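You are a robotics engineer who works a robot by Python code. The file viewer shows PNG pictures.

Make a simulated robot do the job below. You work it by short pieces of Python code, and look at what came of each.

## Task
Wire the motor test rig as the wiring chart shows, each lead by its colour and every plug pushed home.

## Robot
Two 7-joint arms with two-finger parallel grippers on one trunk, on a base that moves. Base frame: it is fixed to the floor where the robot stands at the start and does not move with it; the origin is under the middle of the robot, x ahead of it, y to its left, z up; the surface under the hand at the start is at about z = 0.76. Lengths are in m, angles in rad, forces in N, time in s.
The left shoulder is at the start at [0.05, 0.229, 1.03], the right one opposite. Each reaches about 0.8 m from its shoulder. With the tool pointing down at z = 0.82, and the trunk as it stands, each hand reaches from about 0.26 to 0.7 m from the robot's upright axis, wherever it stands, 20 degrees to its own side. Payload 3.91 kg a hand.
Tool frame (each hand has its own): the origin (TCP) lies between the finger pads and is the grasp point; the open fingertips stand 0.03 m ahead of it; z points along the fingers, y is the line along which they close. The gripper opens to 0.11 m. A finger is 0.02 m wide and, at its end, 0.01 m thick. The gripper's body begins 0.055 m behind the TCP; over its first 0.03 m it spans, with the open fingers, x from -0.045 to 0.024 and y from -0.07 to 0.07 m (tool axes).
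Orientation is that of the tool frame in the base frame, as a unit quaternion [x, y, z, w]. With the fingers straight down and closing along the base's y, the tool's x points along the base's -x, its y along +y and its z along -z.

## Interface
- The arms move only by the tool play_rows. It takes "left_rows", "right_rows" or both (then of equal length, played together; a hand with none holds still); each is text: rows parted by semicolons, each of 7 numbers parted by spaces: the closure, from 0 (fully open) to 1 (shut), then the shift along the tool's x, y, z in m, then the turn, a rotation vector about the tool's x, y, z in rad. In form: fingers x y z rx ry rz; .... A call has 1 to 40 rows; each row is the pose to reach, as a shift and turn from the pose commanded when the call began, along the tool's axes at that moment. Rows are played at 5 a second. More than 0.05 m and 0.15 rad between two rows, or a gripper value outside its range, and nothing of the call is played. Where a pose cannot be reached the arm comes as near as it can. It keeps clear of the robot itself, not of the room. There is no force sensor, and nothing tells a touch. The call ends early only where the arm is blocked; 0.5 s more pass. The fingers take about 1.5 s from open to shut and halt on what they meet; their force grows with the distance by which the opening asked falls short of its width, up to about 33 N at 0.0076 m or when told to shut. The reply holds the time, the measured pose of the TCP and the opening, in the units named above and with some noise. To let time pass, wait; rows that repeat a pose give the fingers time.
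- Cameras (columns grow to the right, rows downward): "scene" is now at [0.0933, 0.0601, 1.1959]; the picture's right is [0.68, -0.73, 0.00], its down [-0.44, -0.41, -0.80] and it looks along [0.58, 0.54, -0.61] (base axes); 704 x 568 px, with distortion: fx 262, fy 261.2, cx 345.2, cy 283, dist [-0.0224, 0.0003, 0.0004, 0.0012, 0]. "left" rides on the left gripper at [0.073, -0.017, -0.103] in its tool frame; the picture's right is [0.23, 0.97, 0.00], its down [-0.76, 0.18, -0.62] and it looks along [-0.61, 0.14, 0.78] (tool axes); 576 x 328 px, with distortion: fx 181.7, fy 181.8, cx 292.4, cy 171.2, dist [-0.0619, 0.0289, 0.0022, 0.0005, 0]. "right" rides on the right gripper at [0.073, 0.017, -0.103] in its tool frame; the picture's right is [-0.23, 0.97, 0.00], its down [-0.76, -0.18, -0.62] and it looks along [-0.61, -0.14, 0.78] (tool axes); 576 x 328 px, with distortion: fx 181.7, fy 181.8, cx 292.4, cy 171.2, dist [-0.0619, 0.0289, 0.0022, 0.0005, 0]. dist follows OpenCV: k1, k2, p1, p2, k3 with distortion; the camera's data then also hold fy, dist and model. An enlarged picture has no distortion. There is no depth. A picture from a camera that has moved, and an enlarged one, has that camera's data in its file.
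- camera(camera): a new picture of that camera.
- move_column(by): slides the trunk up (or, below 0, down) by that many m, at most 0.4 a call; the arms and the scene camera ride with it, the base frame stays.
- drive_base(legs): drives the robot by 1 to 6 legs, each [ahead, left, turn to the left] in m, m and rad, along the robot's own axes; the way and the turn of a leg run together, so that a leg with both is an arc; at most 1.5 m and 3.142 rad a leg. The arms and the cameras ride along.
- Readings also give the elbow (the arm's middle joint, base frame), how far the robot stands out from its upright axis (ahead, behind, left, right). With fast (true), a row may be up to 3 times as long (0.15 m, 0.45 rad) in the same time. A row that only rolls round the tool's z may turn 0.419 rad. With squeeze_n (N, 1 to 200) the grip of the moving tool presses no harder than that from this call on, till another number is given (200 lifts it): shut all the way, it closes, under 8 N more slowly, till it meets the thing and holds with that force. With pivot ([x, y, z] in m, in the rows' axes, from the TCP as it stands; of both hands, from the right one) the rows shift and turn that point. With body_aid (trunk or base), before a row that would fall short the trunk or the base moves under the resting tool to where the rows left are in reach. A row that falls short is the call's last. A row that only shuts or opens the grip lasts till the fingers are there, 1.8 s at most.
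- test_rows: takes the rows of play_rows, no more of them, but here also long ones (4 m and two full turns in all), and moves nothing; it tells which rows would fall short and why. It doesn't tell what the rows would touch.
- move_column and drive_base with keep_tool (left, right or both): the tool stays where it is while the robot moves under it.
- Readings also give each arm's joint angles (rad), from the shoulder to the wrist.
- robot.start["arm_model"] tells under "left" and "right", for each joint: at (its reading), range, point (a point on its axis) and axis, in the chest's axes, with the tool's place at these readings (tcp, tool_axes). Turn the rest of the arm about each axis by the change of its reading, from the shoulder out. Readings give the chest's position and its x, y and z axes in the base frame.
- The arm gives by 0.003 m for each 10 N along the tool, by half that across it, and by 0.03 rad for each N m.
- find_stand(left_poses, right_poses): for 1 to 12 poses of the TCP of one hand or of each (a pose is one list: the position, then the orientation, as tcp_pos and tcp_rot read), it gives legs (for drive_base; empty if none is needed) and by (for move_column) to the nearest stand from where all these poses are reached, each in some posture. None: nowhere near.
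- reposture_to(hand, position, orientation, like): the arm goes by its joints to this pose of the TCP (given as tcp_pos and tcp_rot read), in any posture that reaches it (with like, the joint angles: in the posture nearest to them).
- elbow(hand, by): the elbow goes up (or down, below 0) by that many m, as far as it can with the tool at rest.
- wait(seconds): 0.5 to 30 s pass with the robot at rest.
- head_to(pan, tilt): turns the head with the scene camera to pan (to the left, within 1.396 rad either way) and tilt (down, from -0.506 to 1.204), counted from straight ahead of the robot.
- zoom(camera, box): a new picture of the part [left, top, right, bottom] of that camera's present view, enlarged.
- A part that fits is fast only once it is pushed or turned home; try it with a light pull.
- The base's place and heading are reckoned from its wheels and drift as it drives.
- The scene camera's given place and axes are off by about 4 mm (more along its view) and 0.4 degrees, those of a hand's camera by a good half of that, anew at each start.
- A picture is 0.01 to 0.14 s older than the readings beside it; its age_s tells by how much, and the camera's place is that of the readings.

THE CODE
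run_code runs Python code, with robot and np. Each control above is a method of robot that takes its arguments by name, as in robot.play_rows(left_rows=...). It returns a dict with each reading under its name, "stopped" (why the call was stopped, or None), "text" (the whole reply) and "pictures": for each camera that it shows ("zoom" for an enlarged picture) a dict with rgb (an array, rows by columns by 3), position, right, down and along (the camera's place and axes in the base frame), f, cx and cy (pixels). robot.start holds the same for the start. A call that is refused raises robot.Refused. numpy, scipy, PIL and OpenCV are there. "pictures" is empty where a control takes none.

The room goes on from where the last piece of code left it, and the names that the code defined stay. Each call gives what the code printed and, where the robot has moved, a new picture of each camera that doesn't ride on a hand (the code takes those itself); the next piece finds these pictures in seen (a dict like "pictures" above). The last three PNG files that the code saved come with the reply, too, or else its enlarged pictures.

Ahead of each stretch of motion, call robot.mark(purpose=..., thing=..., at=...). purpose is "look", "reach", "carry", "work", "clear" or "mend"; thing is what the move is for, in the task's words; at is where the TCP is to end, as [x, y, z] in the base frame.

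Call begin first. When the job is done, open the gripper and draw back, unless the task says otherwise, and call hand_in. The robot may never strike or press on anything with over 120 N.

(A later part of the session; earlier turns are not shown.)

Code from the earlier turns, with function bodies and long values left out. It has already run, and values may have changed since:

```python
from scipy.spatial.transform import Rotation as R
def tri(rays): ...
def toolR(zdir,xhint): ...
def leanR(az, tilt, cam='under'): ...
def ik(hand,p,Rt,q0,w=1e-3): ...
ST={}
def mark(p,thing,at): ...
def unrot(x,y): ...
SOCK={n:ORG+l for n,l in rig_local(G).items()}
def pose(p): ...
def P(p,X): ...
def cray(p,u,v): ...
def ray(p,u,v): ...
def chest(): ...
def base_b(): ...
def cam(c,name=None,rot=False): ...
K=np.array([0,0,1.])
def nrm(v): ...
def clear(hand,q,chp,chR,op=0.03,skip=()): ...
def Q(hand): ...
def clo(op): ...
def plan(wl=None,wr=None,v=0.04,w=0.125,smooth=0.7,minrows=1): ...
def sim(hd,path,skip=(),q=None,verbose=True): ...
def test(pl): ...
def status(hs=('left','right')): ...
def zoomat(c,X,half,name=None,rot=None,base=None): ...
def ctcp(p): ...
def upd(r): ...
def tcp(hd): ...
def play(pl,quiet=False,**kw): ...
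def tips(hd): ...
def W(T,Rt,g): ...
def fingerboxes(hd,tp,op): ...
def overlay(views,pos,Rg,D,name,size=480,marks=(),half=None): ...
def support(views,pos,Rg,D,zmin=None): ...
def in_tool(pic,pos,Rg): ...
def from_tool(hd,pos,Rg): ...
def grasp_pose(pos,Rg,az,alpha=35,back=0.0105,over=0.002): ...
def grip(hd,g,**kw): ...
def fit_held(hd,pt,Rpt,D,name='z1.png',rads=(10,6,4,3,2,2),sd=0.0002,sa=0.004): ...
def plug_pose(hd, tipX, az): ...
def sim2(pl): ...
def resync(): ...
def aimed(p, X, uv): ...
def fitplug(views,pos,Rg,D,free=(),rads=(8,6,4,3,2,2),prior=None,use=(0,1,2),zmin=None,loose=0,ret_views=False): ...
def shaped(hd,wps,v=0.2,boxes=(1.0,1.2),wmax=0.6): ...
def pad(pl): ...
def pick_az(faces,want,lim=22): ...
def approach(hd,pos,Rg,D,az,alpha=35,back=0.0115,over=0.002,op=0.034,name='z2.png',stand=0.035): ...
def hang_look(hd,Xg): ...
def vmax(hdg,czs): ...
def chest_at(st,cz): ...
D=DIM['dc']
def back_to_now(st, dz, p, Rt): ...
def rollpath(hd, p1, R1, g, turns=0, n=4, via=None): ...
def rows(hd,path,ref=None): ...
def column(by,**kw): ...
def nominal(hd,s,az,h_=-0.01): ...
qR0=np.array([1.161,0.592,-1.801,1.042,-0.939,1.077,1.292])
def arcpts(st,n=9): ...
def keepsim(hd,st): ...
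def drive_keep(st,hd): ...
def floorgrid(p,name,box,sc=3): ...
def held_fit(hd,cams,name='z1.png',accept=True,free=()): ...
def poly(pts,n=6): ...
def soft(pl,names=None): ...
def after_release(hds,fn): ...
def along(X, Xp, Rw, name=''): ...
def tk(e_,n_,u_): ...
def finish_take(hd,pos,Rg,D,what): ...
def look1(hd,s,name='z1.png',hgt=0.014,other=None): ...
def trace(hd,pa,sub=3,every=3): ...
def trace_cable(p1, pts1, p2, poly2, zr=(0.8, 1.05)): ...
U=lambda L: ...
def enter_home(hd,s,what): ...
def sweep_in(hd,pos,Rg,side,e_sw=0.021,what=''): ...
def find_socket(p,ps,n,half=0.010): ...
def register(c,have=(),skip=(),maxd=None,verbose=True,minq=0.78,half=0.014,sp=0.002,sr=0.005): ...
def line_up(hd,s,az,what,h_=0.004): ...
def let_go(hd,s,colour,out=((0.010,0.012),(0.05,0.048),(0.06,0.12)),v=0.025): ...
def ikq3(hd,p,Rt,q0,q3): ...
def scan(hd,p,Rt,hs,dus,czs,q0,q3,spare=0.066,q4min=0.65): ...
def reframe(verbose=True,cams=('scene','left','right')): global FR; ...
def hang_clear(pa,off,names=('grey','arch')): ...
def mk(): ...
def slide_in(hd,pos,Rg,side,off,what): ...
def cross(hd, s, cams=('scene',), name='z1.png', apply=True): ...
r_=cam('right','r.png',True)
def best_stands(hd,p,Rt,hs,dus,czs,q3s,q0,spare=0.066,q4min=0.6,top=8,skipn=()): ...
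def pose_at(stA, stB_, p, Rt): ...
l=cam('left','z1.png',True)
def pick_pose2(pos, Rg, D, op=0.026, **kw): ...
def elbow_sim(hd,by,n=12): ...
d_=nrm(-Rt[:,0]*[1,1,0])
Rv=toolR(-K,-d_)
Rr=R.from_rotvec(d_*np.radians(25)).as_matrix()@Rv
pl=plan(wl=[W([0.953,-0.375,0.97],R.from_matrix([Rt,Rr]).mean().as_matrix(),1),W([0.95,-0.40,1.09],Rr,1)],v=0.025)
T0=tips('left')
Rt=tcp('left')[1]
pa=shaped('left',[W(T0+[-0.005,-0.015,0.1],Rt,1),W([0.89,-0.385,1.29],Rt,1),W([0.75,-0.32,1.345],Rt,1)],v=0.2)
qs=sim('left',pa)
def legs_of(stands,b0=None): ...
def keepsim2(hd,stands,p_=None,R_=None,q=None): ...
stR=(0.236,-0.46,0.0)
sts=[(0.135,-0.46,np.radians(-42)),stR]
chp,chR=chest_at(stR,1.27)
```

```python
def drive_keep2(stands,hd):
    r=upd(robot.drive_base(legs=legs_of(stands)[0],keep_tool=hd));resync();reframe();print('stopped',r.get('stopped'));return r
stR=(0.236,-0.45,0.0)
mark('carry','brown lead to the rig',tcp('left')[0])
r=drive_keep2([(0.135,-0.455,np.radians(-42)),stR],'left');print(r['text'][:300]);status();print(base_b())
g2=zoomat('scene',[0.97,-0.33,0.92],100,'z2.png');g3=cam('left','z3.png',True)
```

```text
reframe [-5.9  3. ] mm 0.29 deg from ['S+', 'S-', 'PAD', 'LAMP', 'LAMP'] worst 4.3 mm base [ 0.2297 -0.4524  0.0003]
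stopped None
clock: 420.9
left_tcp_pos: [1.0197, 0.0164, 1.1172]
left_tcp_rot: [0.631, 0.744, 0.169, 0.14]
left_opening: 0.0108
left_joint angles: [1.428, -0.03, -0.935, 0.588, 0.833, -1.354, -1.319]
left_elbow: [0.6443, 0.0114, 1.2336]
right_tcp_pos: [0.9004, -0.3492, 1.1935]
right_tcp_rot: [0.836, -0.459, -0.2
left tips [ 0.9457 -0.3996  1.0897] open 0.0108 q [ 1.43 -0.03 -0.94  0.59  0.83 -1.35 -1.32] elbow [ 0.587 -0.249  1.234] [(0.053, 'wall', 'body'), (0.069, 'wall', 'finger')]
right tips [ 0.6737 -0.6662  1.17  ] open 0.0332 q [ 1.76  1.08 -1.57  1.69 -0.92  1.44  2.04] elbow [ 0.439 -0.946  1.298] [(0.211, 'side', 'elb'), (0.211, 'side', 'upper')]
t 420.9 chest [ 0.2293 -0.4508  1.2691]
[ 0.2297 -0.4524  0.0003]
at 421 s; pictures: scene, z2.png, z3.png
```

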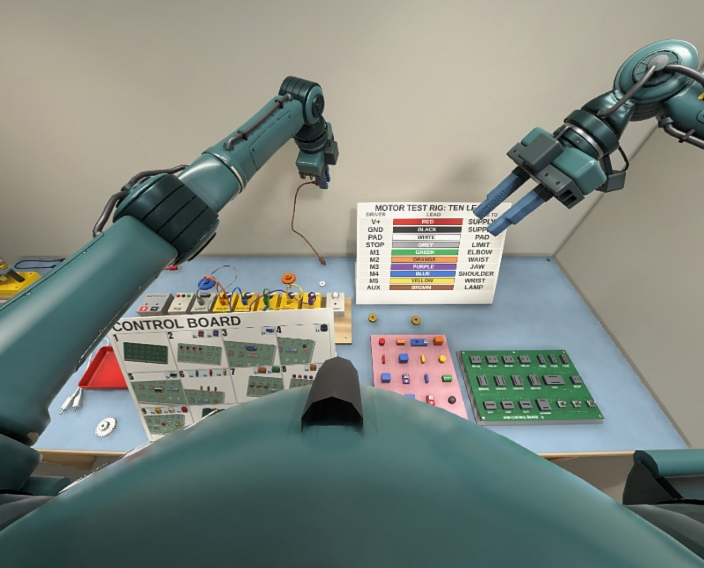

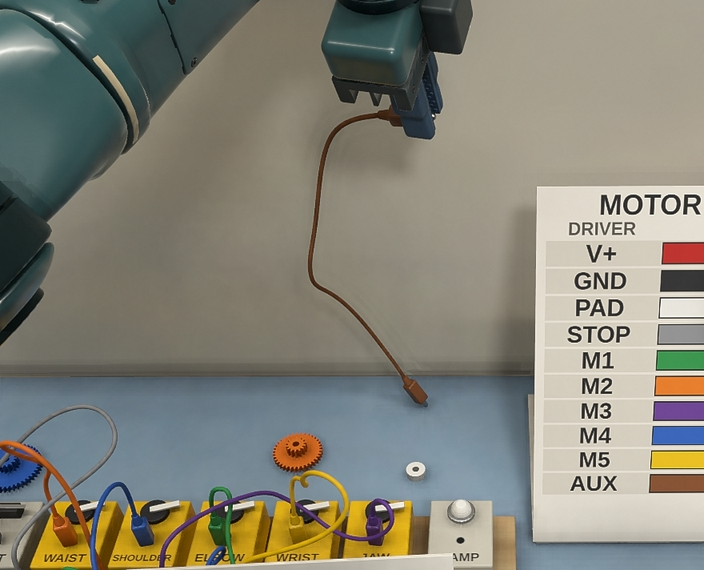

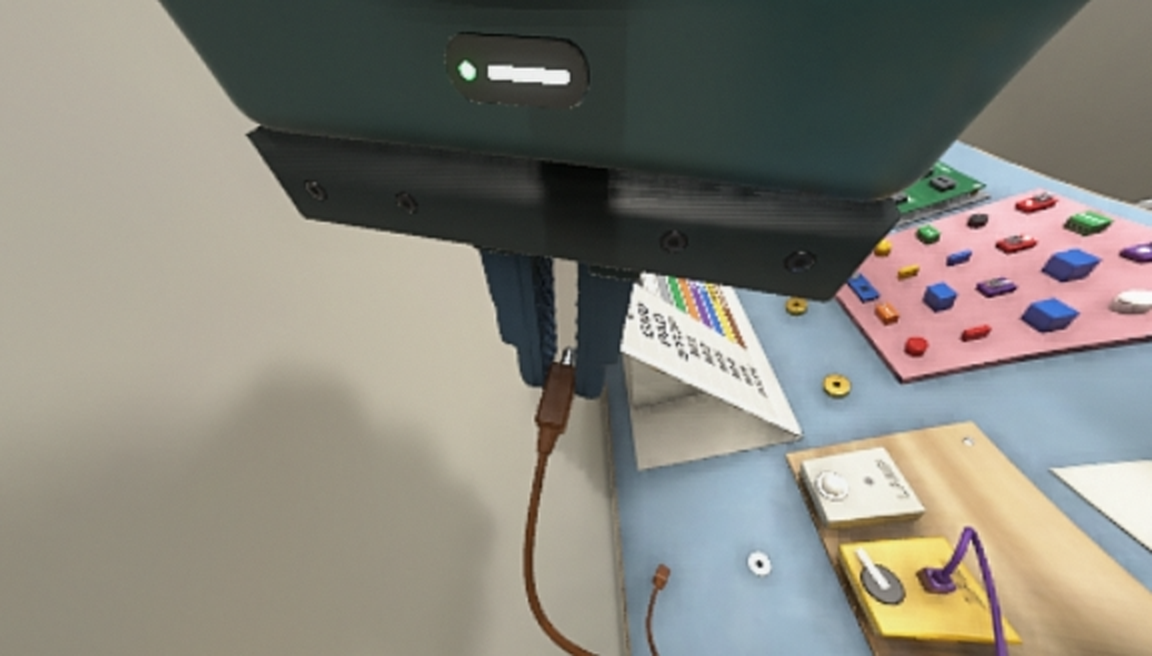

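```python
for c_ in('scene','left'): register(c_)
T0=tips('left');Rt=tcp('left')[1]
pa=shaped('left',[W(T0+[-0.005,0.0,0.1],Rt,1),W([0.89,-0.385,1.29],Rt,1),W([0.755,-0.34,1.35],Rt,1)],v=0.2)
pr=plan(wr=[W([0.755,-0.385,1.06],leanR(-80,35),clo(0.034))],v=0.02)['right']
pl=pad({'left':pa,'right':pr});sim2(pl);test(pl);trace('left',pa,every=6);print(hang_clear(pa,np.array([0.027,0.07,-0.355])))
```

```text
scene reg shift mm [-0.2  0.1 -0. ] deg [ 0.07  0.05 -0.09] S+(0.94,0.0px) S-(0.94,0.0px) PAD(0.98,0.1px) LAMP(0.99,0.0px)
left reg shift mm [-0.4 -1.2  0.4] deg [-0.2   0.08  0.03] LAMP(0.98,0.0px)
left 21 rows; ikerr 0.0000 q end [ 1.82  0.4  -0.97  1.44  1.38 -1.98 -0.85] elbow [ 0.56  -0.116  1.351] [((0.053, 0), ('wall', 'body')), ((0.069, 0), ('wall', 'finger')), ((0.099, 0), ('wall', 'wrist')), ((0.11, 0), ('wall', 'cam'))]
right 21 rows; ikerr 0.0000 q end [ 1.56  0.25 -1.66  1.19 -1.06  1.09  2.19] elbow [ 0.584 -0.738  1.265] [((0.115, 13), ('chart', 'finger')), ((0.13, 17), ('chart', 'body')), ((0.182, 17), ('chart', 'wrist')), ((0.183, 17), ('chart', 'cam'))]
hands apart (0.131, 8, 'left', 'body') grip distance [0.39 0.36 0.32 0.28 0.26 0.25 0.26 0.28 0.29 0.3  0.3 ] max 0.386
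test: every row is in reach
    [ 1.43 -0.03 -0.93  0.59  0.83 -1.36 -1.32] 0.0
    [ 1.53 -0.   -0.91  0.67  0.86 -1.5  -1.29] 0.0
    [ 1.65  0.2  -0.79  1.21  1.02 -1.98 -1.06] 0.0
    [ 1.82  0.4  -0.97  1.44  1.37 -1.98 -0.85] 0.0
    [ 1.82  0.4  -0.97  1.44  1.38 -1.98 -0.85] 0.0
  max joint step 0.14
(0.125, 19)
at 421 s; pictures: scene, 2166_zoom.png, 2167_zoom.png, 2169_zoom.png
```

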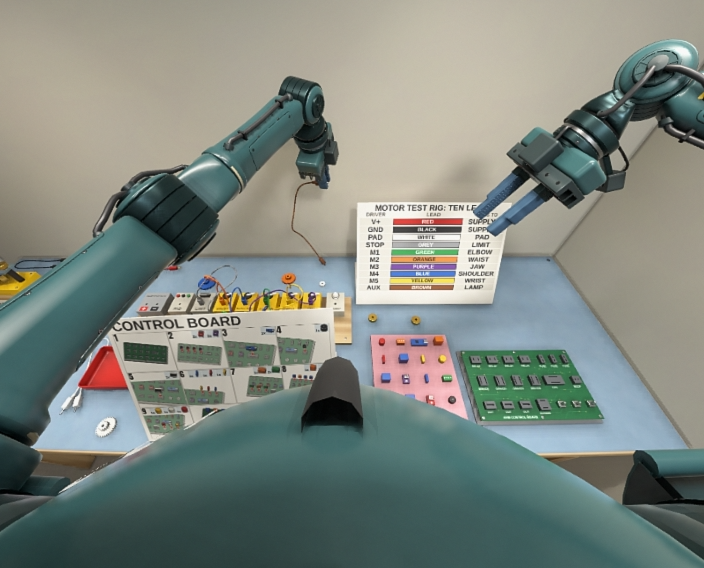

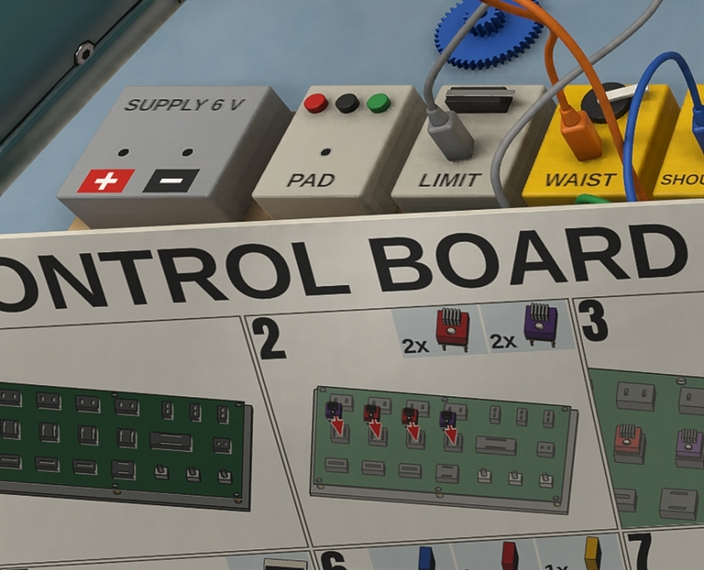

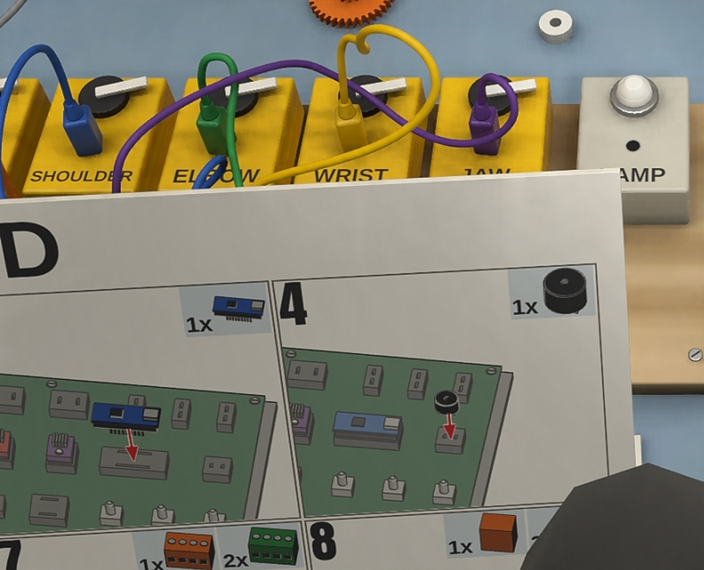

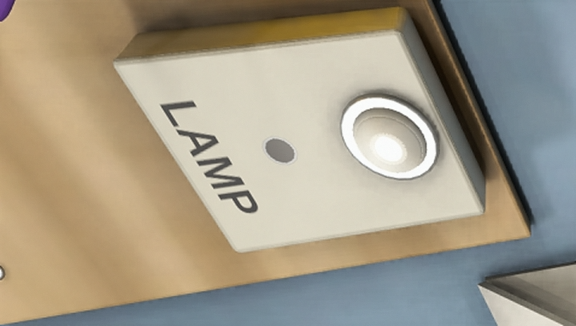

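```python
Rx=lambda a_:R.from_rotvec(d_*np.radians(a_)).as_matrix()@Rt
pa=shaped('left',[W(T0+[-0.005,0.0,0.1],Rx(6),1),W([0.895,-0.385,1.29],Rx(14),1),W([0.755,-0.34,1.35],Rx(18),1)],v=0.2)
pl=pad({'left':pa,'right':pr});qs=sim2(pl);test(pl);trace('left',pa,every=6)
if max(abs(q[5]) for q in qs['left'])<1.95:
    mark('carry','brown lead',pa[-1][0]);play(pl)
    a,b=hang_look('right',np.array([0.775,-0.28,1.015]))
```

```text
left 21 rows; ikerr 0.0000 q end [ 1.56  0.41 -0.69  1.78  1.02 -1.98 -0.84] elbow [ 0.57  -0.112  1.281] [((0.053, 0), ('wall', 'body')), ((0.069, 0), ('wall', 'finger')), ((0.099, 0), ('wall', 'wrist')), ((0.11, 0), ('wall', 'cam'))]
right 21 rows; ikerr 0.0000 q end [ 1.56  0.25 -1.66  1.19 -1.06  1.09  2.19] elbow [ 0.584 -0.738  1.265] [((0.115, 13), ('chart', 'finger')), ((0.13, 17), ('chart', 'body')), ((0.182, 17), ('chart', 'wrist')), ((0.183, 17), ('chart', 'cam'))]
hands apart (0.127, 8, 'left', 'body') grip distance [0.39 0.36 0.32 0.28 0.26 0.25 0.26 0.28 0.29 0.29 0.29] max 0.386
test: every row is in reach
    [ 1.43 -0.03 -0.93  0.59  0.83 -1.36 -1.32] 0.0
    [ 1.47  0.07 -0.91  0.85  0.83 -1.47 -1.22] 0.0
    [ 1.53  0.32 -0.77  1.54  0.91 -1.83 -0.96] 0.0
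    [ 1.56  0.4  -0.69  1.78  1.02 -1.98 -0.84] 0.0
    [ 1.56  0.41 -0.69  1.78  1.02 -1.98 -0.84] 0.0
  max joint step 0.12
at 421 s; pictures: scene
```

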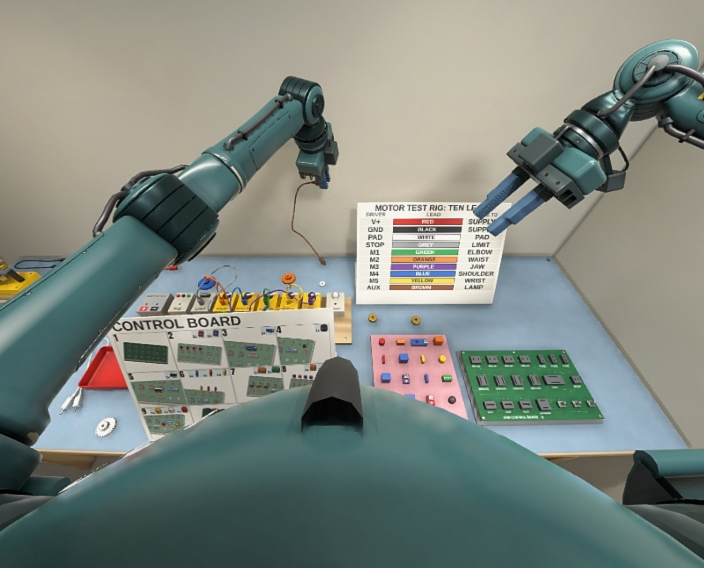

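```python
for ro,le,end in((18,15,[0.765,-0.32,1.36]),(10,20,[0.765,-0.32,1.365]),(25,0,[0.78,-0.34,1.35]),(18,10,[0.78,-0.33,1.355])):
    Ry=lambda s_:R.from_rotvec(-np.array([0.967,-0.254,0])*np.radians(le*s_)).as_matrix()@Rx(ro*s_)
    pa=shaped('left',[W(T0+[-0.005,0.0,0.1],Ry(0.35),1),W([0.895,-0.38,1.29],Ry(0.8),1),W(end,Ry(1),1)],v=0.2)
    qs=sim('left',pa);print(ro,le,Ry(1)[:,2].round(2),max(abs(q[5]) for q in qs))
```

```text
left 21 rows; ikerr 0.0000 q end [ 1.48  0.46 -0.53  1.72  1.12 -1.89 -0.8 ] elbow [ 0.563 -0.095  1.262] [((0.053, 0), ('wall', 'body')), ((0.069, 0), ('wall', 'finger')), ((0.099, 0), ('wall', 'wrist')), ((0.11, 0), ('wall', 'cam'))]
18 15 [ 0.62 -0.35 -0.7 ] 1.8886583887194455
left 21 rows; ikerr 0.0000 q end [ 1.53  0.41 -0.5   1.56  1.22 -1.95 -0.82] elbow [ 0.568 -0.107  1.275] [((0.053, 0), ('wall', 'body')), ((0.069, 0), ('wall', 'finger')), ((0.099, 0), ('wall', 'wrist')), ((0.11, 0), ('wall', 'cam'))]
10 20 [ 0.49 -0.41 -0.77] 1.9530436364851989
left 20 rows; ikerr 0.0000 q end [ 1.51  0.43 -0.7   1.8   0.91 -1.85 -0.87] elbow [ 0.567 -0.105  1.266] [((0.053, 0), ('wall', 'body')), ((0.069, 0), ('wall', 'finger')), ((0.099, 0), ('wall', 'wrist')), ((0.11, 0), ('wall', 'cam'))]
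25 0 [ 0.75 -0.19 -0.64] 1.8493883469774755
left 20 rows; ikerr 0.0000 q end [ 1.51  0.42 -0.6   1.68  1.06 -1.88 -0.85] elbow [ 0.568 -0.106  1.269] [((0.053, 0), ('wall', 'body')), ((0.069, 0), ('wall', 'finger')), ((0.099, 0), ('wall', 'wrist')), ((0.11, 0), ('wall', 'cam'))]
18 10 [ 0.63 -0.29 -0.72] 1.8818661338184484
at 421 s; pictures: none, as the robot has not moved
```

```python
pl=pad({'left':pa,'right':pr});qs=sim2(pl);test(pl)
mark('carry','brown lead',pa[-1][0]);play(pl)
a,b=hang_look('right',np.array([0.79,-0.28,1.015]))
```

```text
left 20 rows; ikerr 0.0000 q end [ 1.51  0.42 -0.6   1.68  1.06 -1.88 -0.85] elbow [ 0.568 -0.106  1.269] [((0.053, 0), ('wall', 'body')), ((0.069, 0), ('wall', 'finger')), ((0.099, 0), ('wall', 'wrist')), ((0.11, 0), ('wall', 'cam'))]
right 20 rows; ikerr 0.0000 q end [ 1.56  0.25 -1.66  1.19 -1.06  1.09  2.19] elbow [ 0.584 -0.738  1.265] [((0.115, 13), ('chart', 'finger')), ((0.13, 17), ('chart', 'body')), ((0.182, 17), ('chart', 'wrist')), ((0.183, 17), ('chart', 'cam'))]
hands apart (0.134, 8, 'left', 'body') grip distance [0.39 0.36 0.32 0.28 0.26 0.26 0.27 0.29 0.3  0.3 ] max 0.386
test: every row is in reach
left end err mm [-0.4 -0.8 -0.4] cam [-0.6 -1.6  0.2] deg [-0.08 -0.11 -0.14]
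right end err mm [-1.1 -1.1 -0.3] cam [-1.2 -0.7  0.6] deg [-0.19  0.16  0.15]
moves px 441
at 428 s; pictures: scene, z1.png
```

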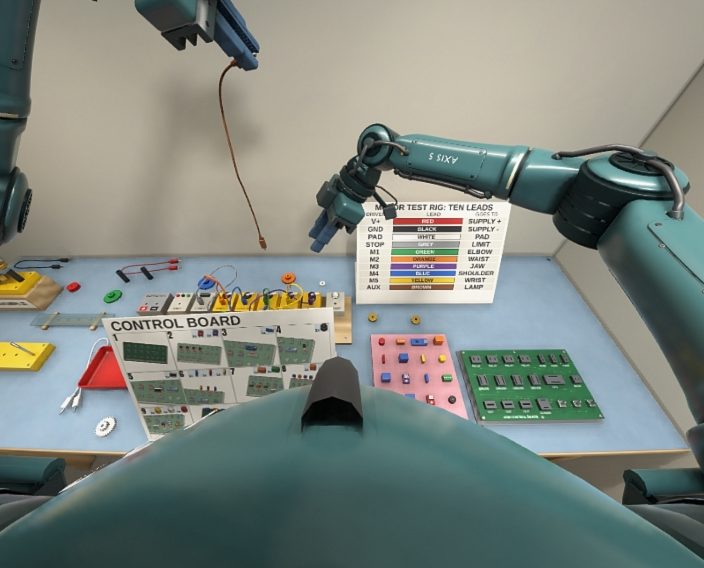

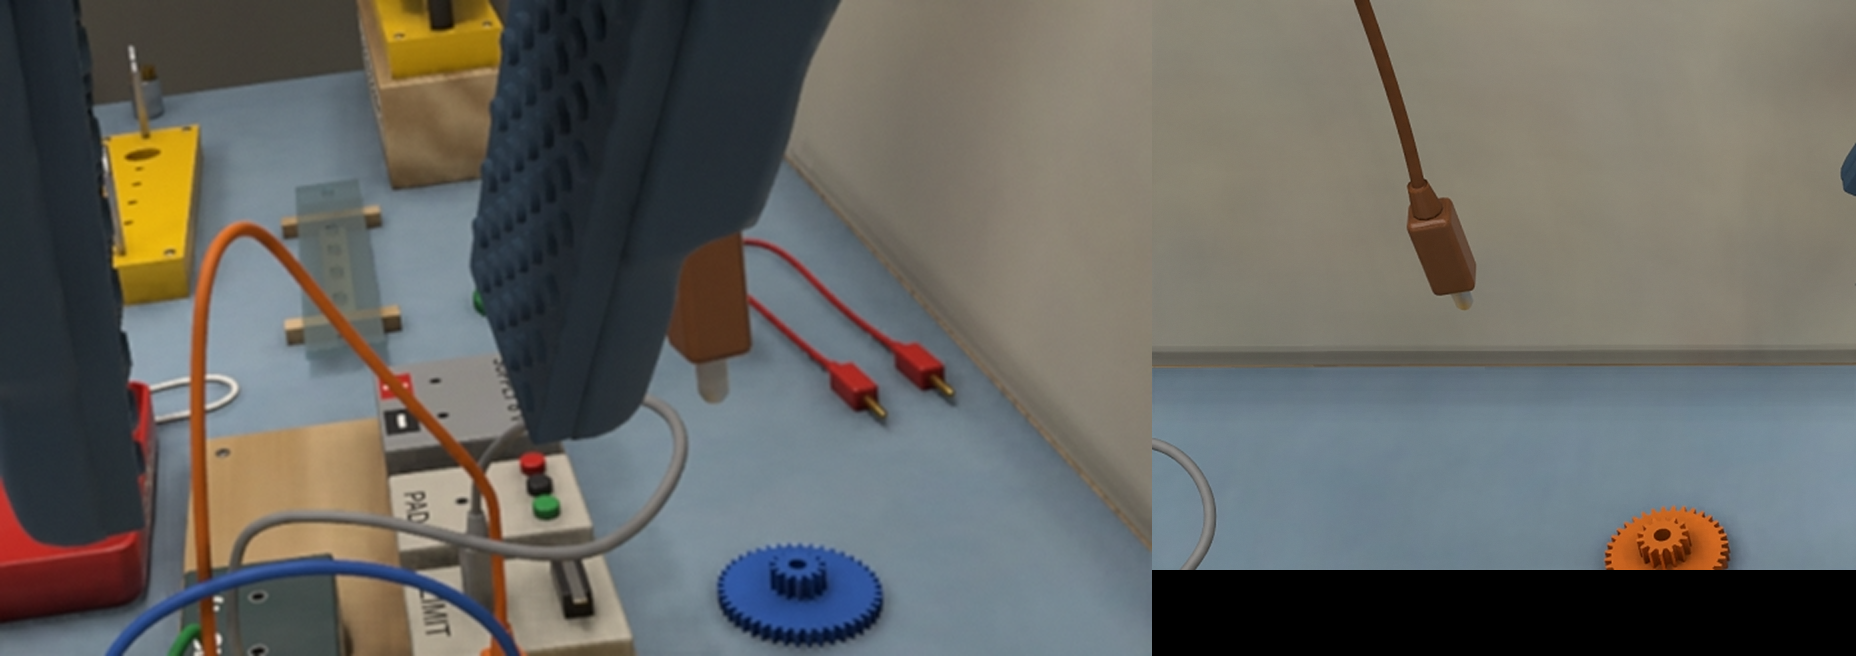

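```python
a,b=hang_look('right',np.array([0.79,-0.28,1.015]))
tip,e=tri([ray(a,*unrot(712,402)),ray(b,1466-1152,309)]);print(tip,e)
```

```text
moves px 0
[ 0.8162 -0.2565  0.9845] [0.0009335576611000098, 0.0009335576610999965]
at 428 s; pictures: z1.png
```

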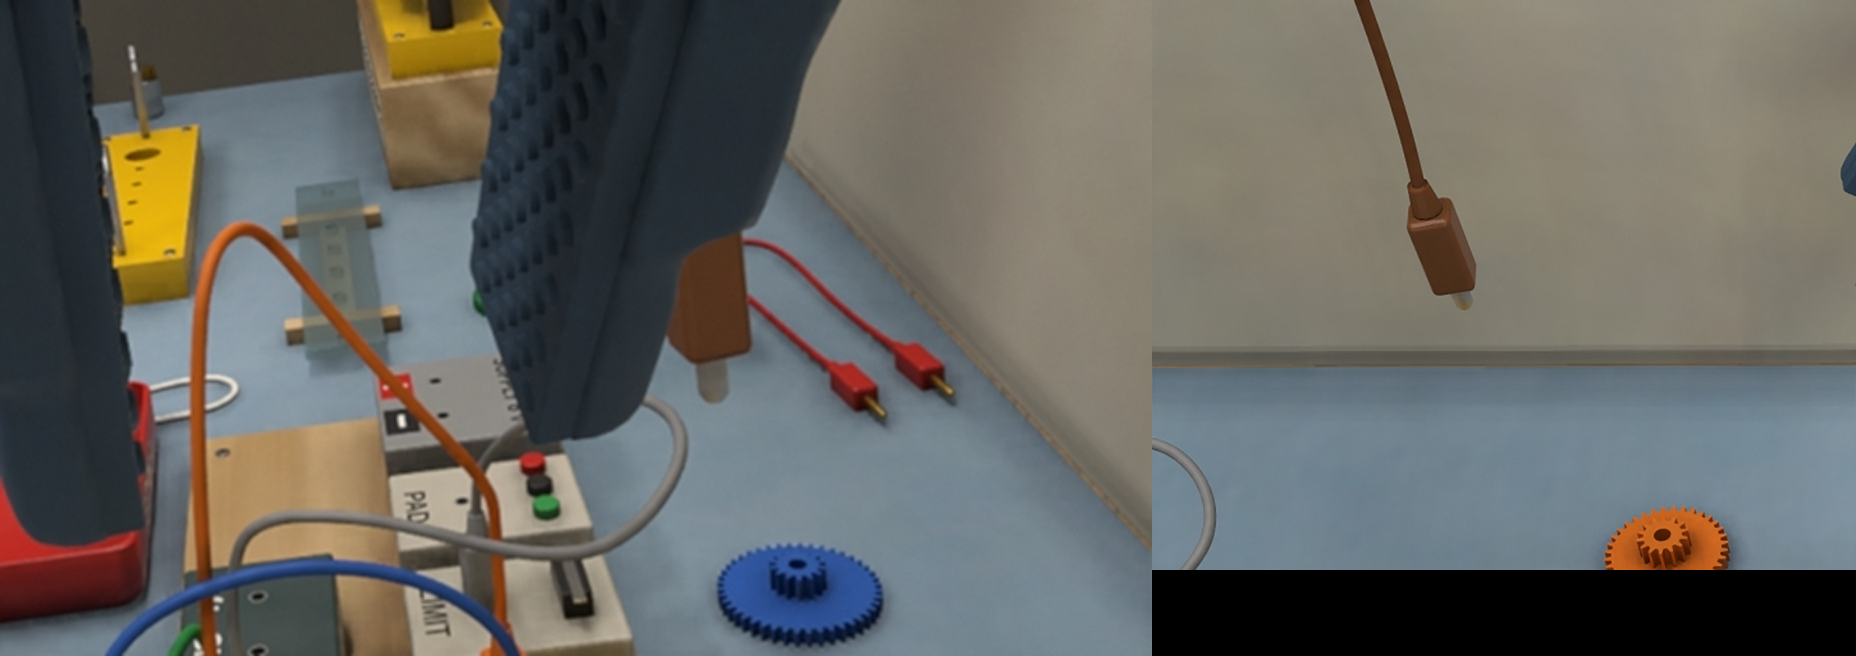

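```python
T0=tips('left');Rt=tcp('left')[1]
pa=shaped('left',[W(T0+[-0.04,-0.035,0.0],Rt,1)],v=0.2);pl={'left':pa};qs=sim2(pl);test(pl)
if max(abs(q[5]) for q in qs['left'])<1.985:
    mark('carry','brown lead',pa[-1][0]);play(pl)
    a,b=hang_look('right',np.array([0.776,-0.29,1.01]))
```

```text
left 13 rows; ikerr 0.0000 q end [ 1.63  0.48 -0.77  1.8   1.2  -1.83 -0.63] elbow [ 0.561 -0.095  1.298] [((0.21, 0), ('chart', 'elb')), ((0.21, 0), ('chart', 'upper')), ((0.247, 0), ('wall', 'finger')), ((0.295, 0), ('chart', 'fore'))]
hands apart (0.125, 11, 'right', 'wrist') grip distance [0.3 0.3 0.3 0.3 0.3 0.3 0.3 0.3 0.3 0.3 0.3 0.3 0.3] max 0.301
test: every row is in reach
left end err mm [ 0.6 -0.7  1. ] cam [-0.   0.1 -0.6] deg [-0.08 -0.11 -0.14]
moves px 81
at 433 s; pictures: scene, z1.png
```

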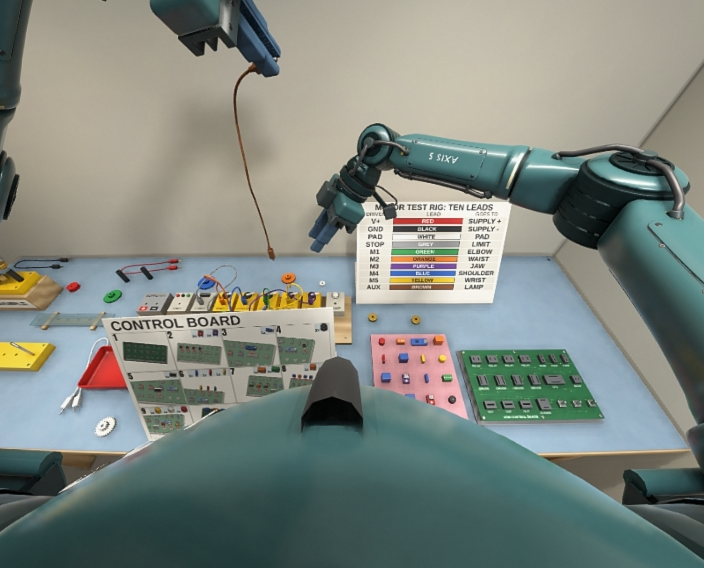

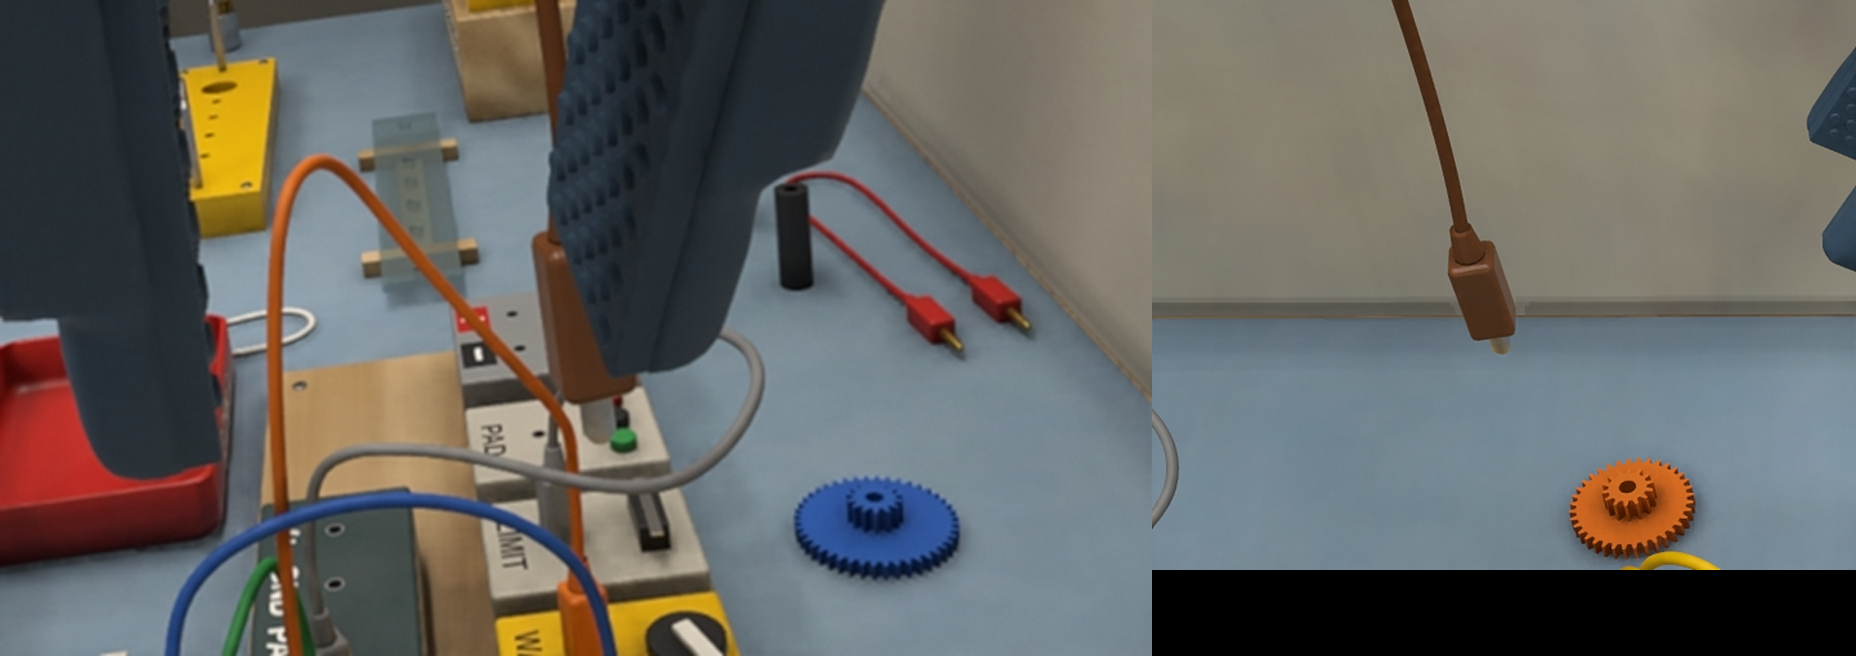

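```python
a=zoomat('right',np.array([0.776,-0.29,1.01]),60);b=zoomat('scene',np.array([0.776,-0.29,1.01]),40)
def hang_fit2(hd,a,ca,b,cb,D,name='z1.png'):
    tip,e=tri([ray(a,*ca[0]),ray(b,*cb[0])]);o_,d_=ray(a,*ca[0]);tip=o_+d_*((tip-o_)@d_);pb=aimed(b,tip,cb[0])
    rel,e2=tri([ray(a,*ca[1]),(pb[0],pb[1]@cray(b,*cb[1]))]);z=nrm(tip-rel);pos0=tip-z*D['Lp'];best=None
    bx=fingerboxes(hd,ctcp(a),ST[hd+'_opening'])
    for az in(0,22,45,67):
        o=fitplug([(a,pose(a),bx),(b,pb,[])],pos0,toolR(z,[np.cos(np.radians(az)),np.sin(np.radians(az)),0]),D,rads=(6,4,3,2,2),loose=0.0015);s=support(o[3],*o[:3])
        if best is None or s>best[0]: best=(s,o)
    s,o=best;az=np.degrees(np.arctan2(o[1][1,0],o[1][0,0]))%90
    print('hanging',o[0].round(4),'axis',o[1][:,2].round(3),'faces at %.0f'%az,'support %.2f'%s,'ray gap mm',np.round(e[0]*2000,1))
    if name: overlay(o[3],*o[:3],name,size=400)
    return from_tool(hd,*in_tool(a,o[0],o[1]))+(az,)
pos,Rg,fa=hang_fit2('right',a,U([(600,443),(562,190)]),b,[(1502-1152,353),(1461-1152,230)],D)
chp,chR=chest()
for az in(-90,-100,-110,pick_az(fa,-100,30)):
    T,Rt=grasp_pose(pos,Rg,az,35,0.0115,0.002);q,e=ik('right',chR.T@(T-0.03*Rt[:,2]-chp),chR.T@Rt,Q('right'));print(az,q.round(2),round(e,4),clear('right',q,chp,chR)[0])
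```

```text
hanging [ 0.78   -0.2817  0.9942] axis [ 0.019 -0.035 -0.999] faces at 11 support 0.84 ray gap mm 1.7
-90 [ 1.48 -0.13 -1.73  0.79 -1.13  0.95  2.33] 0.0 (0.108, 'chart', 'body')
-100 [ 1.53 -0.08 -1.8   0.95 -1.22  0.82  2.64] 0.0 (0.099, 'chart', 'body')
-110 [ 1.61 -0.08 -1.93  1.06 -1.29  0.68  2.97] 0.0 (0.08, 'chart', 'cam')
-78.80466395133115 [ 1.45 -0.25 -1.66  0.51 -1.06  1.15  1.99] 0.0 (0.121, 'chart', 'body')
at 433 s; pictures: z1.png
```

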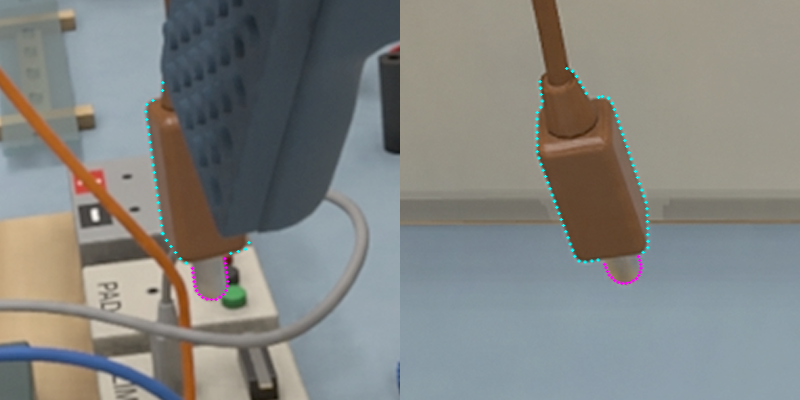

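```python
def take_at(hd,pos,Rg,D,az,what):
    T,Rt=grasp_pose(pos,Rg,az);mark('reach',what+', second plug',T-0.03*Rt[:,2])
    pt,Rpt,o=approach(hd,pos,Rg,D,az)
    if np.linalg.norm(o[0]-pt)<0.005:
        grip(hd,1.0);fit_held(hd,(pt+o[0])/2,Rpt,D,'z3.png');return True
    print('not closed');return False
print(take_at('right',pos,Rg,D,-88,'brown lead'));status()
```

```text
right 7 rows; ikerr 0.0000 q end [ 1.47 -0.14 -1.71  0.75 -1.12  0.99  2.27] elbow [ 0.582 -0.618  1.236] [((0.11, 6), ('chart', 'body')), ((0.124, 0), ('chart', 'finger')), ((0.13, 6), ('chart', 'cam')), ((0.155, 6), ('chart', 'wrist'))]
hands apart (0.105, 3, 'right', 'wrist') grip distance [0.3  0.31 0.32 0.33 0.34 0.35 0.36] max 0.360
test: every row is in reach
right end err mm [-2.2  0.4  1.7] cam [-2.  -1.2  0.8] deg [-0.05 -0.07  0.17]
expected [ 8.2 -0.  38.3] seen [ 8.   0.5 40.4] alpha 37.9 support 0.75
right held: front [ 8.09  0.06 39.48] alpha 35.1 side 0.2 support 0.66 open 0.0112
True
left tips [ 0.74  -0.365  1.355] open 0.0108 q [ 1.68  0.52 -0.85  1.79  1.26 -1.76 -0.62] elbow [ 0.552 -0.082  1.312] [(0.228, 'chart', 'elb'), (0.228, 'chart', 'upper')]
right tips [ 0.7813 -0.2784  1.0056] open 0.0112 q [ 1.48 -0.13 -1.71  0.77 -1.13  0.98  2.28] elbow [ 0.58  -0.621  1.237] [(0.109, 'chart', 'body'), (0.129, 'chart', 'cam')]
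t 435.4 chest [ 0.2296 -0.4523  1.268 ]
at 436 s; pictures: scene, z2.png, z3.png
```

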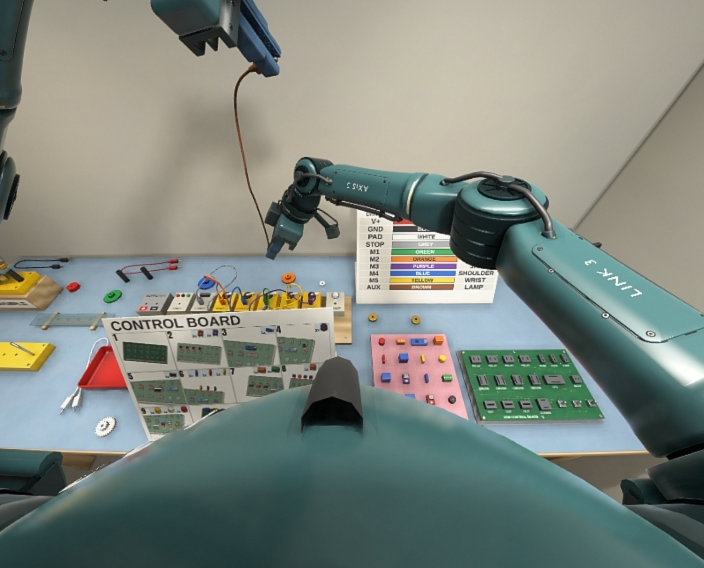

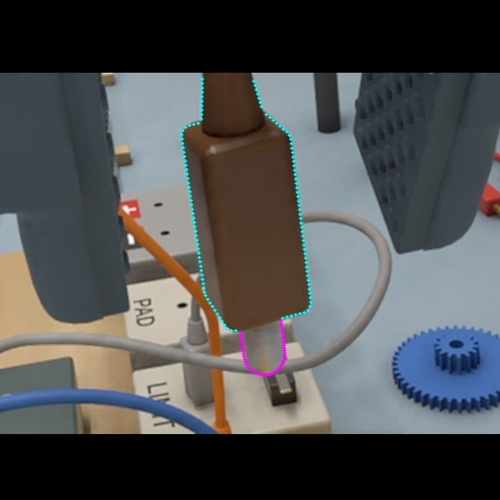

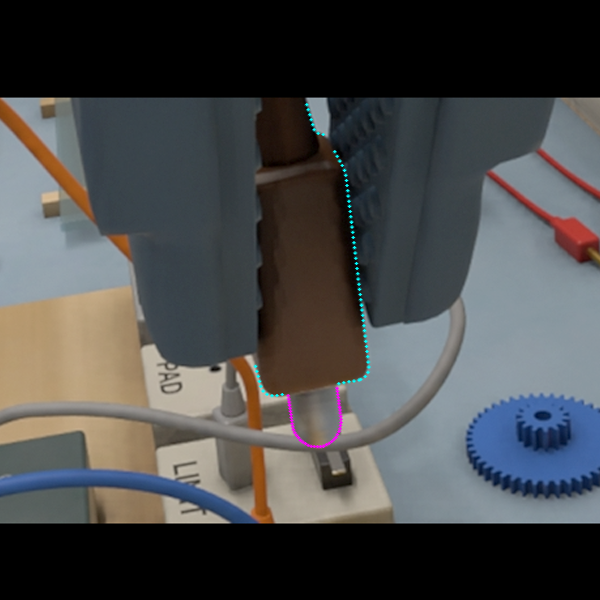

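```python
S=SOCK['AUX']
b=zoomat('right',S+[0.02,0,0.06],130,'z1.png');register('right',have=[b]);c=zoomat('scene',[0.74,-0.31,0.88],50,'z2.png');register('scene',have=[c]);a=cam('left','z3.png',True)
```

```text
right no sockets
scene reg shift mm [ 0.2  0.4 -0.6] deg [ 0.08  0.06 -0.09] S+(0.93,0.0px) S-(0.93,0.0px) PAD(0.98,0.0px) LAMP(0.99,0.0px)
at 436 s; pictures: z1.png, z2.png, z3.png
```

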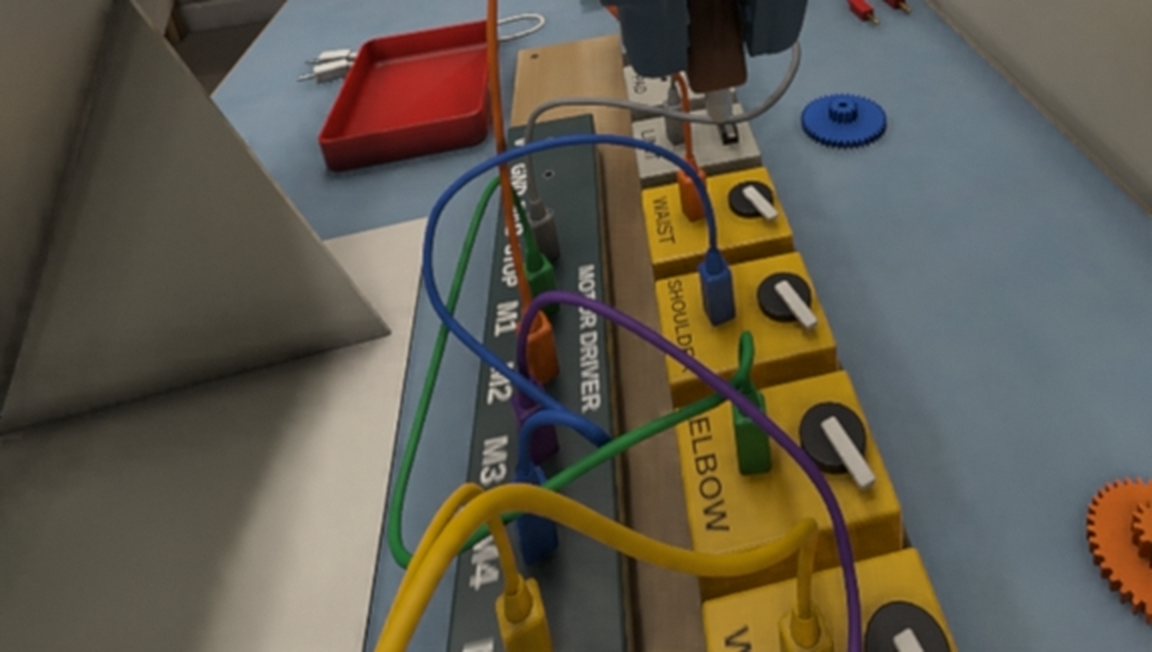

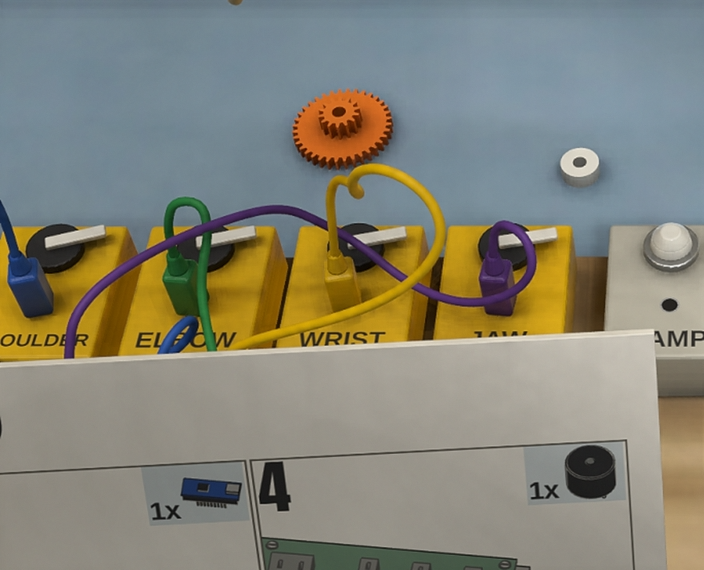

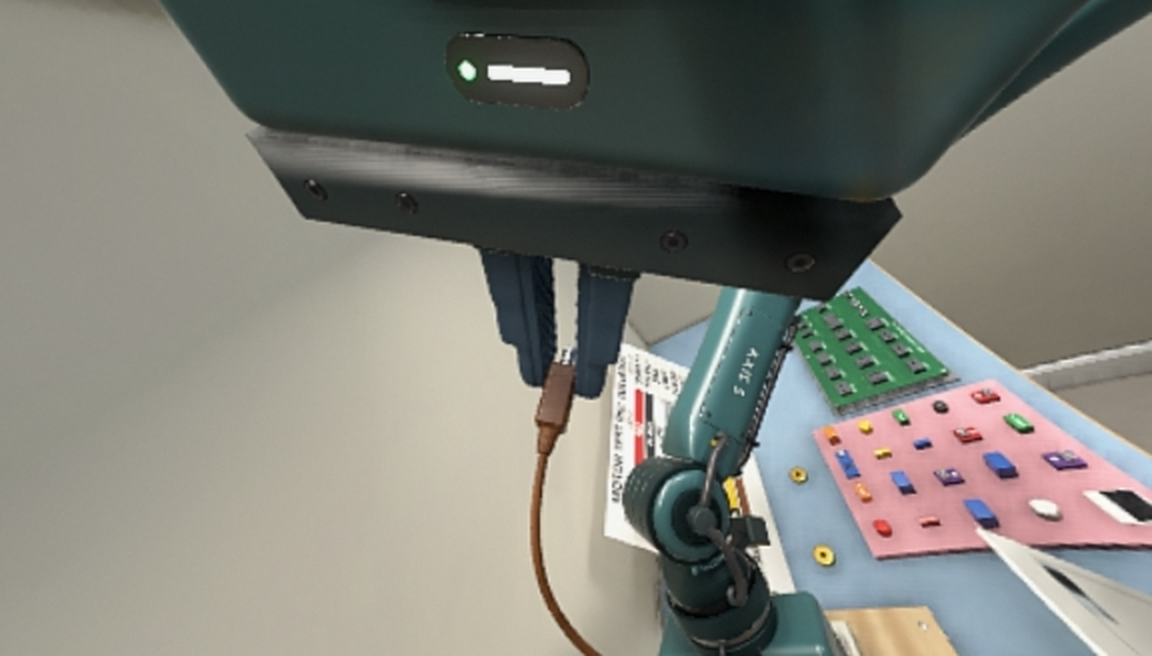

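```python
dd=lambda p,X:np.round(2*(np.array([575.5,327.5])-P(p,X)),0)
print(dd(r_,SOCK['AUX']),dd(l,SOCK['AUX']),dd(l,SOCK['LAMP']),pose(r_)[0],pose(l)[0])
yc=[(333,195),(345,182),(357,195),(356,178),(372,168),(405,180),(432,210),(441,245),(425,275),(390,298),(340,318),(280,335),(235,347)]
yr=U([(575,490),(572,440),(545,437),(500,420),(460,385),(420,358),(390,375),(370,410),(380,437),(410,435),(440,427),(460,445),(475,480)])
yl=U([(745,528),(770,512),(820,497),(870,487),(888,470),(890,430),(893,470),(899,530),(897,562),(870,565),(845,553)])
print(trace_cable(r_,yr,l,yl,zr=(0.83,0.95)).round(3))
print(trace_cable(r_,yr,c,yc,zr=(0.83,0.95)).round(3))
```

```text
[471. 552.] [821. 505.] [710. 385.] [ 0.8018 -0.4819  1.0139] [ 0.8741 -0.3255  1.2141]
[[ 0.787 -0.287  0.833  0.526]
 [ 0.79  -0.295  0.878  0.321]
 [ 0.775 -0.302  0.887  0.382]
 [ 0.754 -0.309  0.906  0.963]
 [ 0.723 -0.272  0.912  0.223]
 [ 0.721 -0.313  0.95   5.972]
 [ 0.713 -0.33   0.95   8.007]
 [ 0.711 -0.348  0.942  1.372]
 [ 0.705 -0.339  0.923  0.115]
 [ 0.703 -0.31   0.904  0.133]
 [ 0.705 -0.278  0.887  0.258]
 [ 0.708 -0.262  0.86   0.299]
 [ 0.713 -0.264  0.831  1.084]]
[[ 0.79  -0.326  0.869  0.794]
 [ 0.791 -0.298  0.88   9.038]
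 [ 0.776 -0.308  0.892  0.68 ]
 [ 0.755 -0.315  0.91   1.004]
 [ 0.738 -0.313  0.932  0.59 ]
 [ 0.721 -0.313  0.95  13.758]
 [ 0.713 -0.33   0.95  24.14 ]
 [ 0.714 -0.352  0.945  0.989]
 [ 0.712 -0.35   0.93   0.247]
 [ 0.725 -0.349  0.929  1.149]
 [ 0.706 -0.281  0.889  0.363]
 [ 0.718 -0.285  0.876  0.717]
 [ 0.746 -0.343  0.897  0.605]]
at 436 s; pictures: none, as the robot has not moved
```

```python
YL=poly([(0.787,-0.288,0.835),(0.79,-0.295,0.878),(0.775,-0.303,0.887),(0.754,-0.311,0.907),(0.738,-0.313,0.932),(0.722,-0.32,0.955),(0.713,-0.337,0.955),(0.711,-0.35,0.943),(0.706,-0.342,0.924),(0.703,-0.31,0.904),(0.705,-0.278,0.887),(0.708,-0.262,0.86),(0.711,-0.266,0.835)])
azR=-85
pR,RR=plug_pose('right',S+[0.004,-0.095,0.125],azR)
RL=leanR(100,52,'top');pL_=W([0.765,-0.24,1.10],RL,1)[0]
wl=rollpath('left',pL_,RL,1,turns=0,via=[np.array([0.725,-0.29,1.32]),np.array([0.735,-0.225,1.255]),np.array([0.75,-0.205,1.185])])
R0=tcp('right')[1];Rm=R.from_matrix([R0,RR]).mean().as_matrix()
wr=[W([0.775,-0.295,1.01],Rm,1),W([0.755,-0.33,1.01],RR,1),W([0.73,-0.375,0.99],RR,1),(pR,RR,1)]
pl=plan(wl=wl,wr=wr,v=0.04,w=0.135);sim2(pl);test(pl);soft(pl,['arch']);trace('left',pl['left'],every=4)
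```

```text
roll 143
left 22 rows; ikerr 0.1102 q end [ 2.11  0.85 -2.54  1.46 -0.05  0.91 -1.68] elbow [0.472 0.002 1.362] [((0.072, 20), ('chart', 'body')), ((0.109, 20), ('chart', 'wrist')), ((0.118, 14), ('chart', 'elb')), ((0.122, 14), ('chart', 'upper'))]
right 22 rows; ikerr 0.0000 q end [ 1.42  0.32 -1.8   1.38 -1.22  0.79  2.33] elbow [ 0.575 -0.762  1.217] [((0.035, 21), ('chart', 'body')), ((0.079, 21), ('chart', 'finger')), ((0.082, 21), ('chart', 'wrist')), ((0.119, 17), ('chart', 'cam'))]
hands apart (0.1, 3, 'right', 'wrist') grip distance [0.36 0.33 0.3  0.28 0.26 0.24 0.24 0.24 0.24 0.23 0.23] max 0.355
test: left hand would fall short: row 15, 16, 17, 18, 19, 20, 21, 22 (row 15: joint 7 at its end (1 is at the shoulder); short by 0.008 m and 0.07 rad; another posture of the arm reaches the last pose; with body_aid the robot looks for a place from which the rows are in reach)
left arch (0.13, 21, 'body') end (0.13, 21, 'body')
right arch (0.124, 0, 'finger') end (0.213, 21, 'finger')
    [ 1.66  0.54 -0.84  1.81  1.27 -1.75 -0.66] 0.0
    [ 1.5   0.74 -0.77  1.88  1.4  -1.61 -1.26] 0.0
    [ 1.29  0.92 -0.69  1.86  1.56 -1.47 -2.  ] 0.0
    [ 1.1   0.99 -0.63  1.76  1.71 -1.39 -2.76] 0.0
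    [ 0.98  0.99 -0.64  1.86  1.57 -1.31 -2.97] 0.0681
    [ 2.16  1.   -2.54  1.98  1.22 -0.03 -2.97] 0.1102
    [ 2.11  0.85 -2.54  1.46 -0.05  0.9  -1.68] 0.0002
  max joint step 1.39
at 436 s; pictures: scene
```

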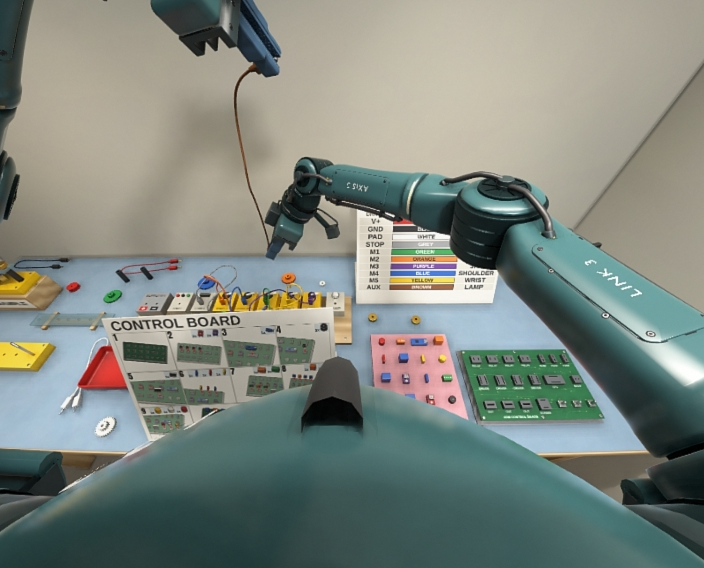

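```python
pR,RR=plug_pose('right',S+[0.016,-0.095,0.115],azR)
wl=rollpath('left',pL_,RL,1,turns=-1,via=[np.array([0.745,-0.29,1.315]),np.array([0.755,-0.225,1.25]),np.array([0.76,-0.205,1.18])])
wr=[W([0.775,-0.295,1.01],Rm,1),W([0.76,-0.33,1.01],RR,1),W([0.742,-0.375,0.985],RR,1),(pR,RR,1)]
pl=plan(wl=wl,wr=wr,v=0.04,w=0.14);sim2(pl);test(pl);soft(pl,['arch']);trace('left',pl['left'],every=4)
```

```text
roll -217
left 30 rows; ikerr 0.0000 q end [ 0.84  0.79 -0.49  1.46  1.78 -1.49  2.15] elbow [ 0.459 -0.009  1.132] [((0.078, 29), ('chart', 'elb')), ((0.093, 29), ('chart', 'fore')), ((0.108, 28), ('chart', 'upper')), ((0.123, 29), ('chart', 'body'))]
right 30 rows; ikerr 0.0000 q end [ 1.39  0.3  -1.78  1.31 -1.2   0.81  2.27] elbow [ 0.575 -0.754  1.208] [((0.046, 29), ('chart', 'body')), ((0.088, 29), ('chart', 'wrist')), ((0.092, 28), ('chart', 'finger')), ((0.127, 16), ('chart', 'cam'))]
hands apart (0.091, 6, 'right', 'wrist') grip distance [0.36 0.32 0.29 0.27 0.25 0.24 0.24 0.24 0.24 0.23] max 0.356
test: every row is in reach
left arch (0.13, 29, 'body') end (0.13, 29, 'body')
right arch (0.124, 0, 'finger') end (0.213, 29, 'finger')
    [ 1.67  0.53 -0.84  1.8   1.26 -1.77 -0.58] 0.0
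    [ 1.51  0.62 -0.74  1.81  1.31 -1.72 -0.22] 0.0
    [ 1.34  0.71 -0.63  1.8   1.37 -1.65  0.16] 0.0
    [ 1.19  0.79 -0.53  1.75  1.47 -1.6   0.53] 0.0
    [ 1.06  0.83 -0.47  1.69  1.55 -1.56  0.91] 0.0
    [ 0.95  0.84 -0.45  1.62  1.64 -1.52  1.3 ] 0.0
    [ 0.89  0.82 -0.46  1.54  1.7  -1.52  1.73] 0.0
    [ 0.84  0.79 -0.48  1.47  1.77 -1.5   2.12] 0.0
    [ 0.84  0.79 -0.48  1.46  1.77 -1.49  2.15] 0.0
  max joint step 0.11
at 436 s; pictures: scene
```

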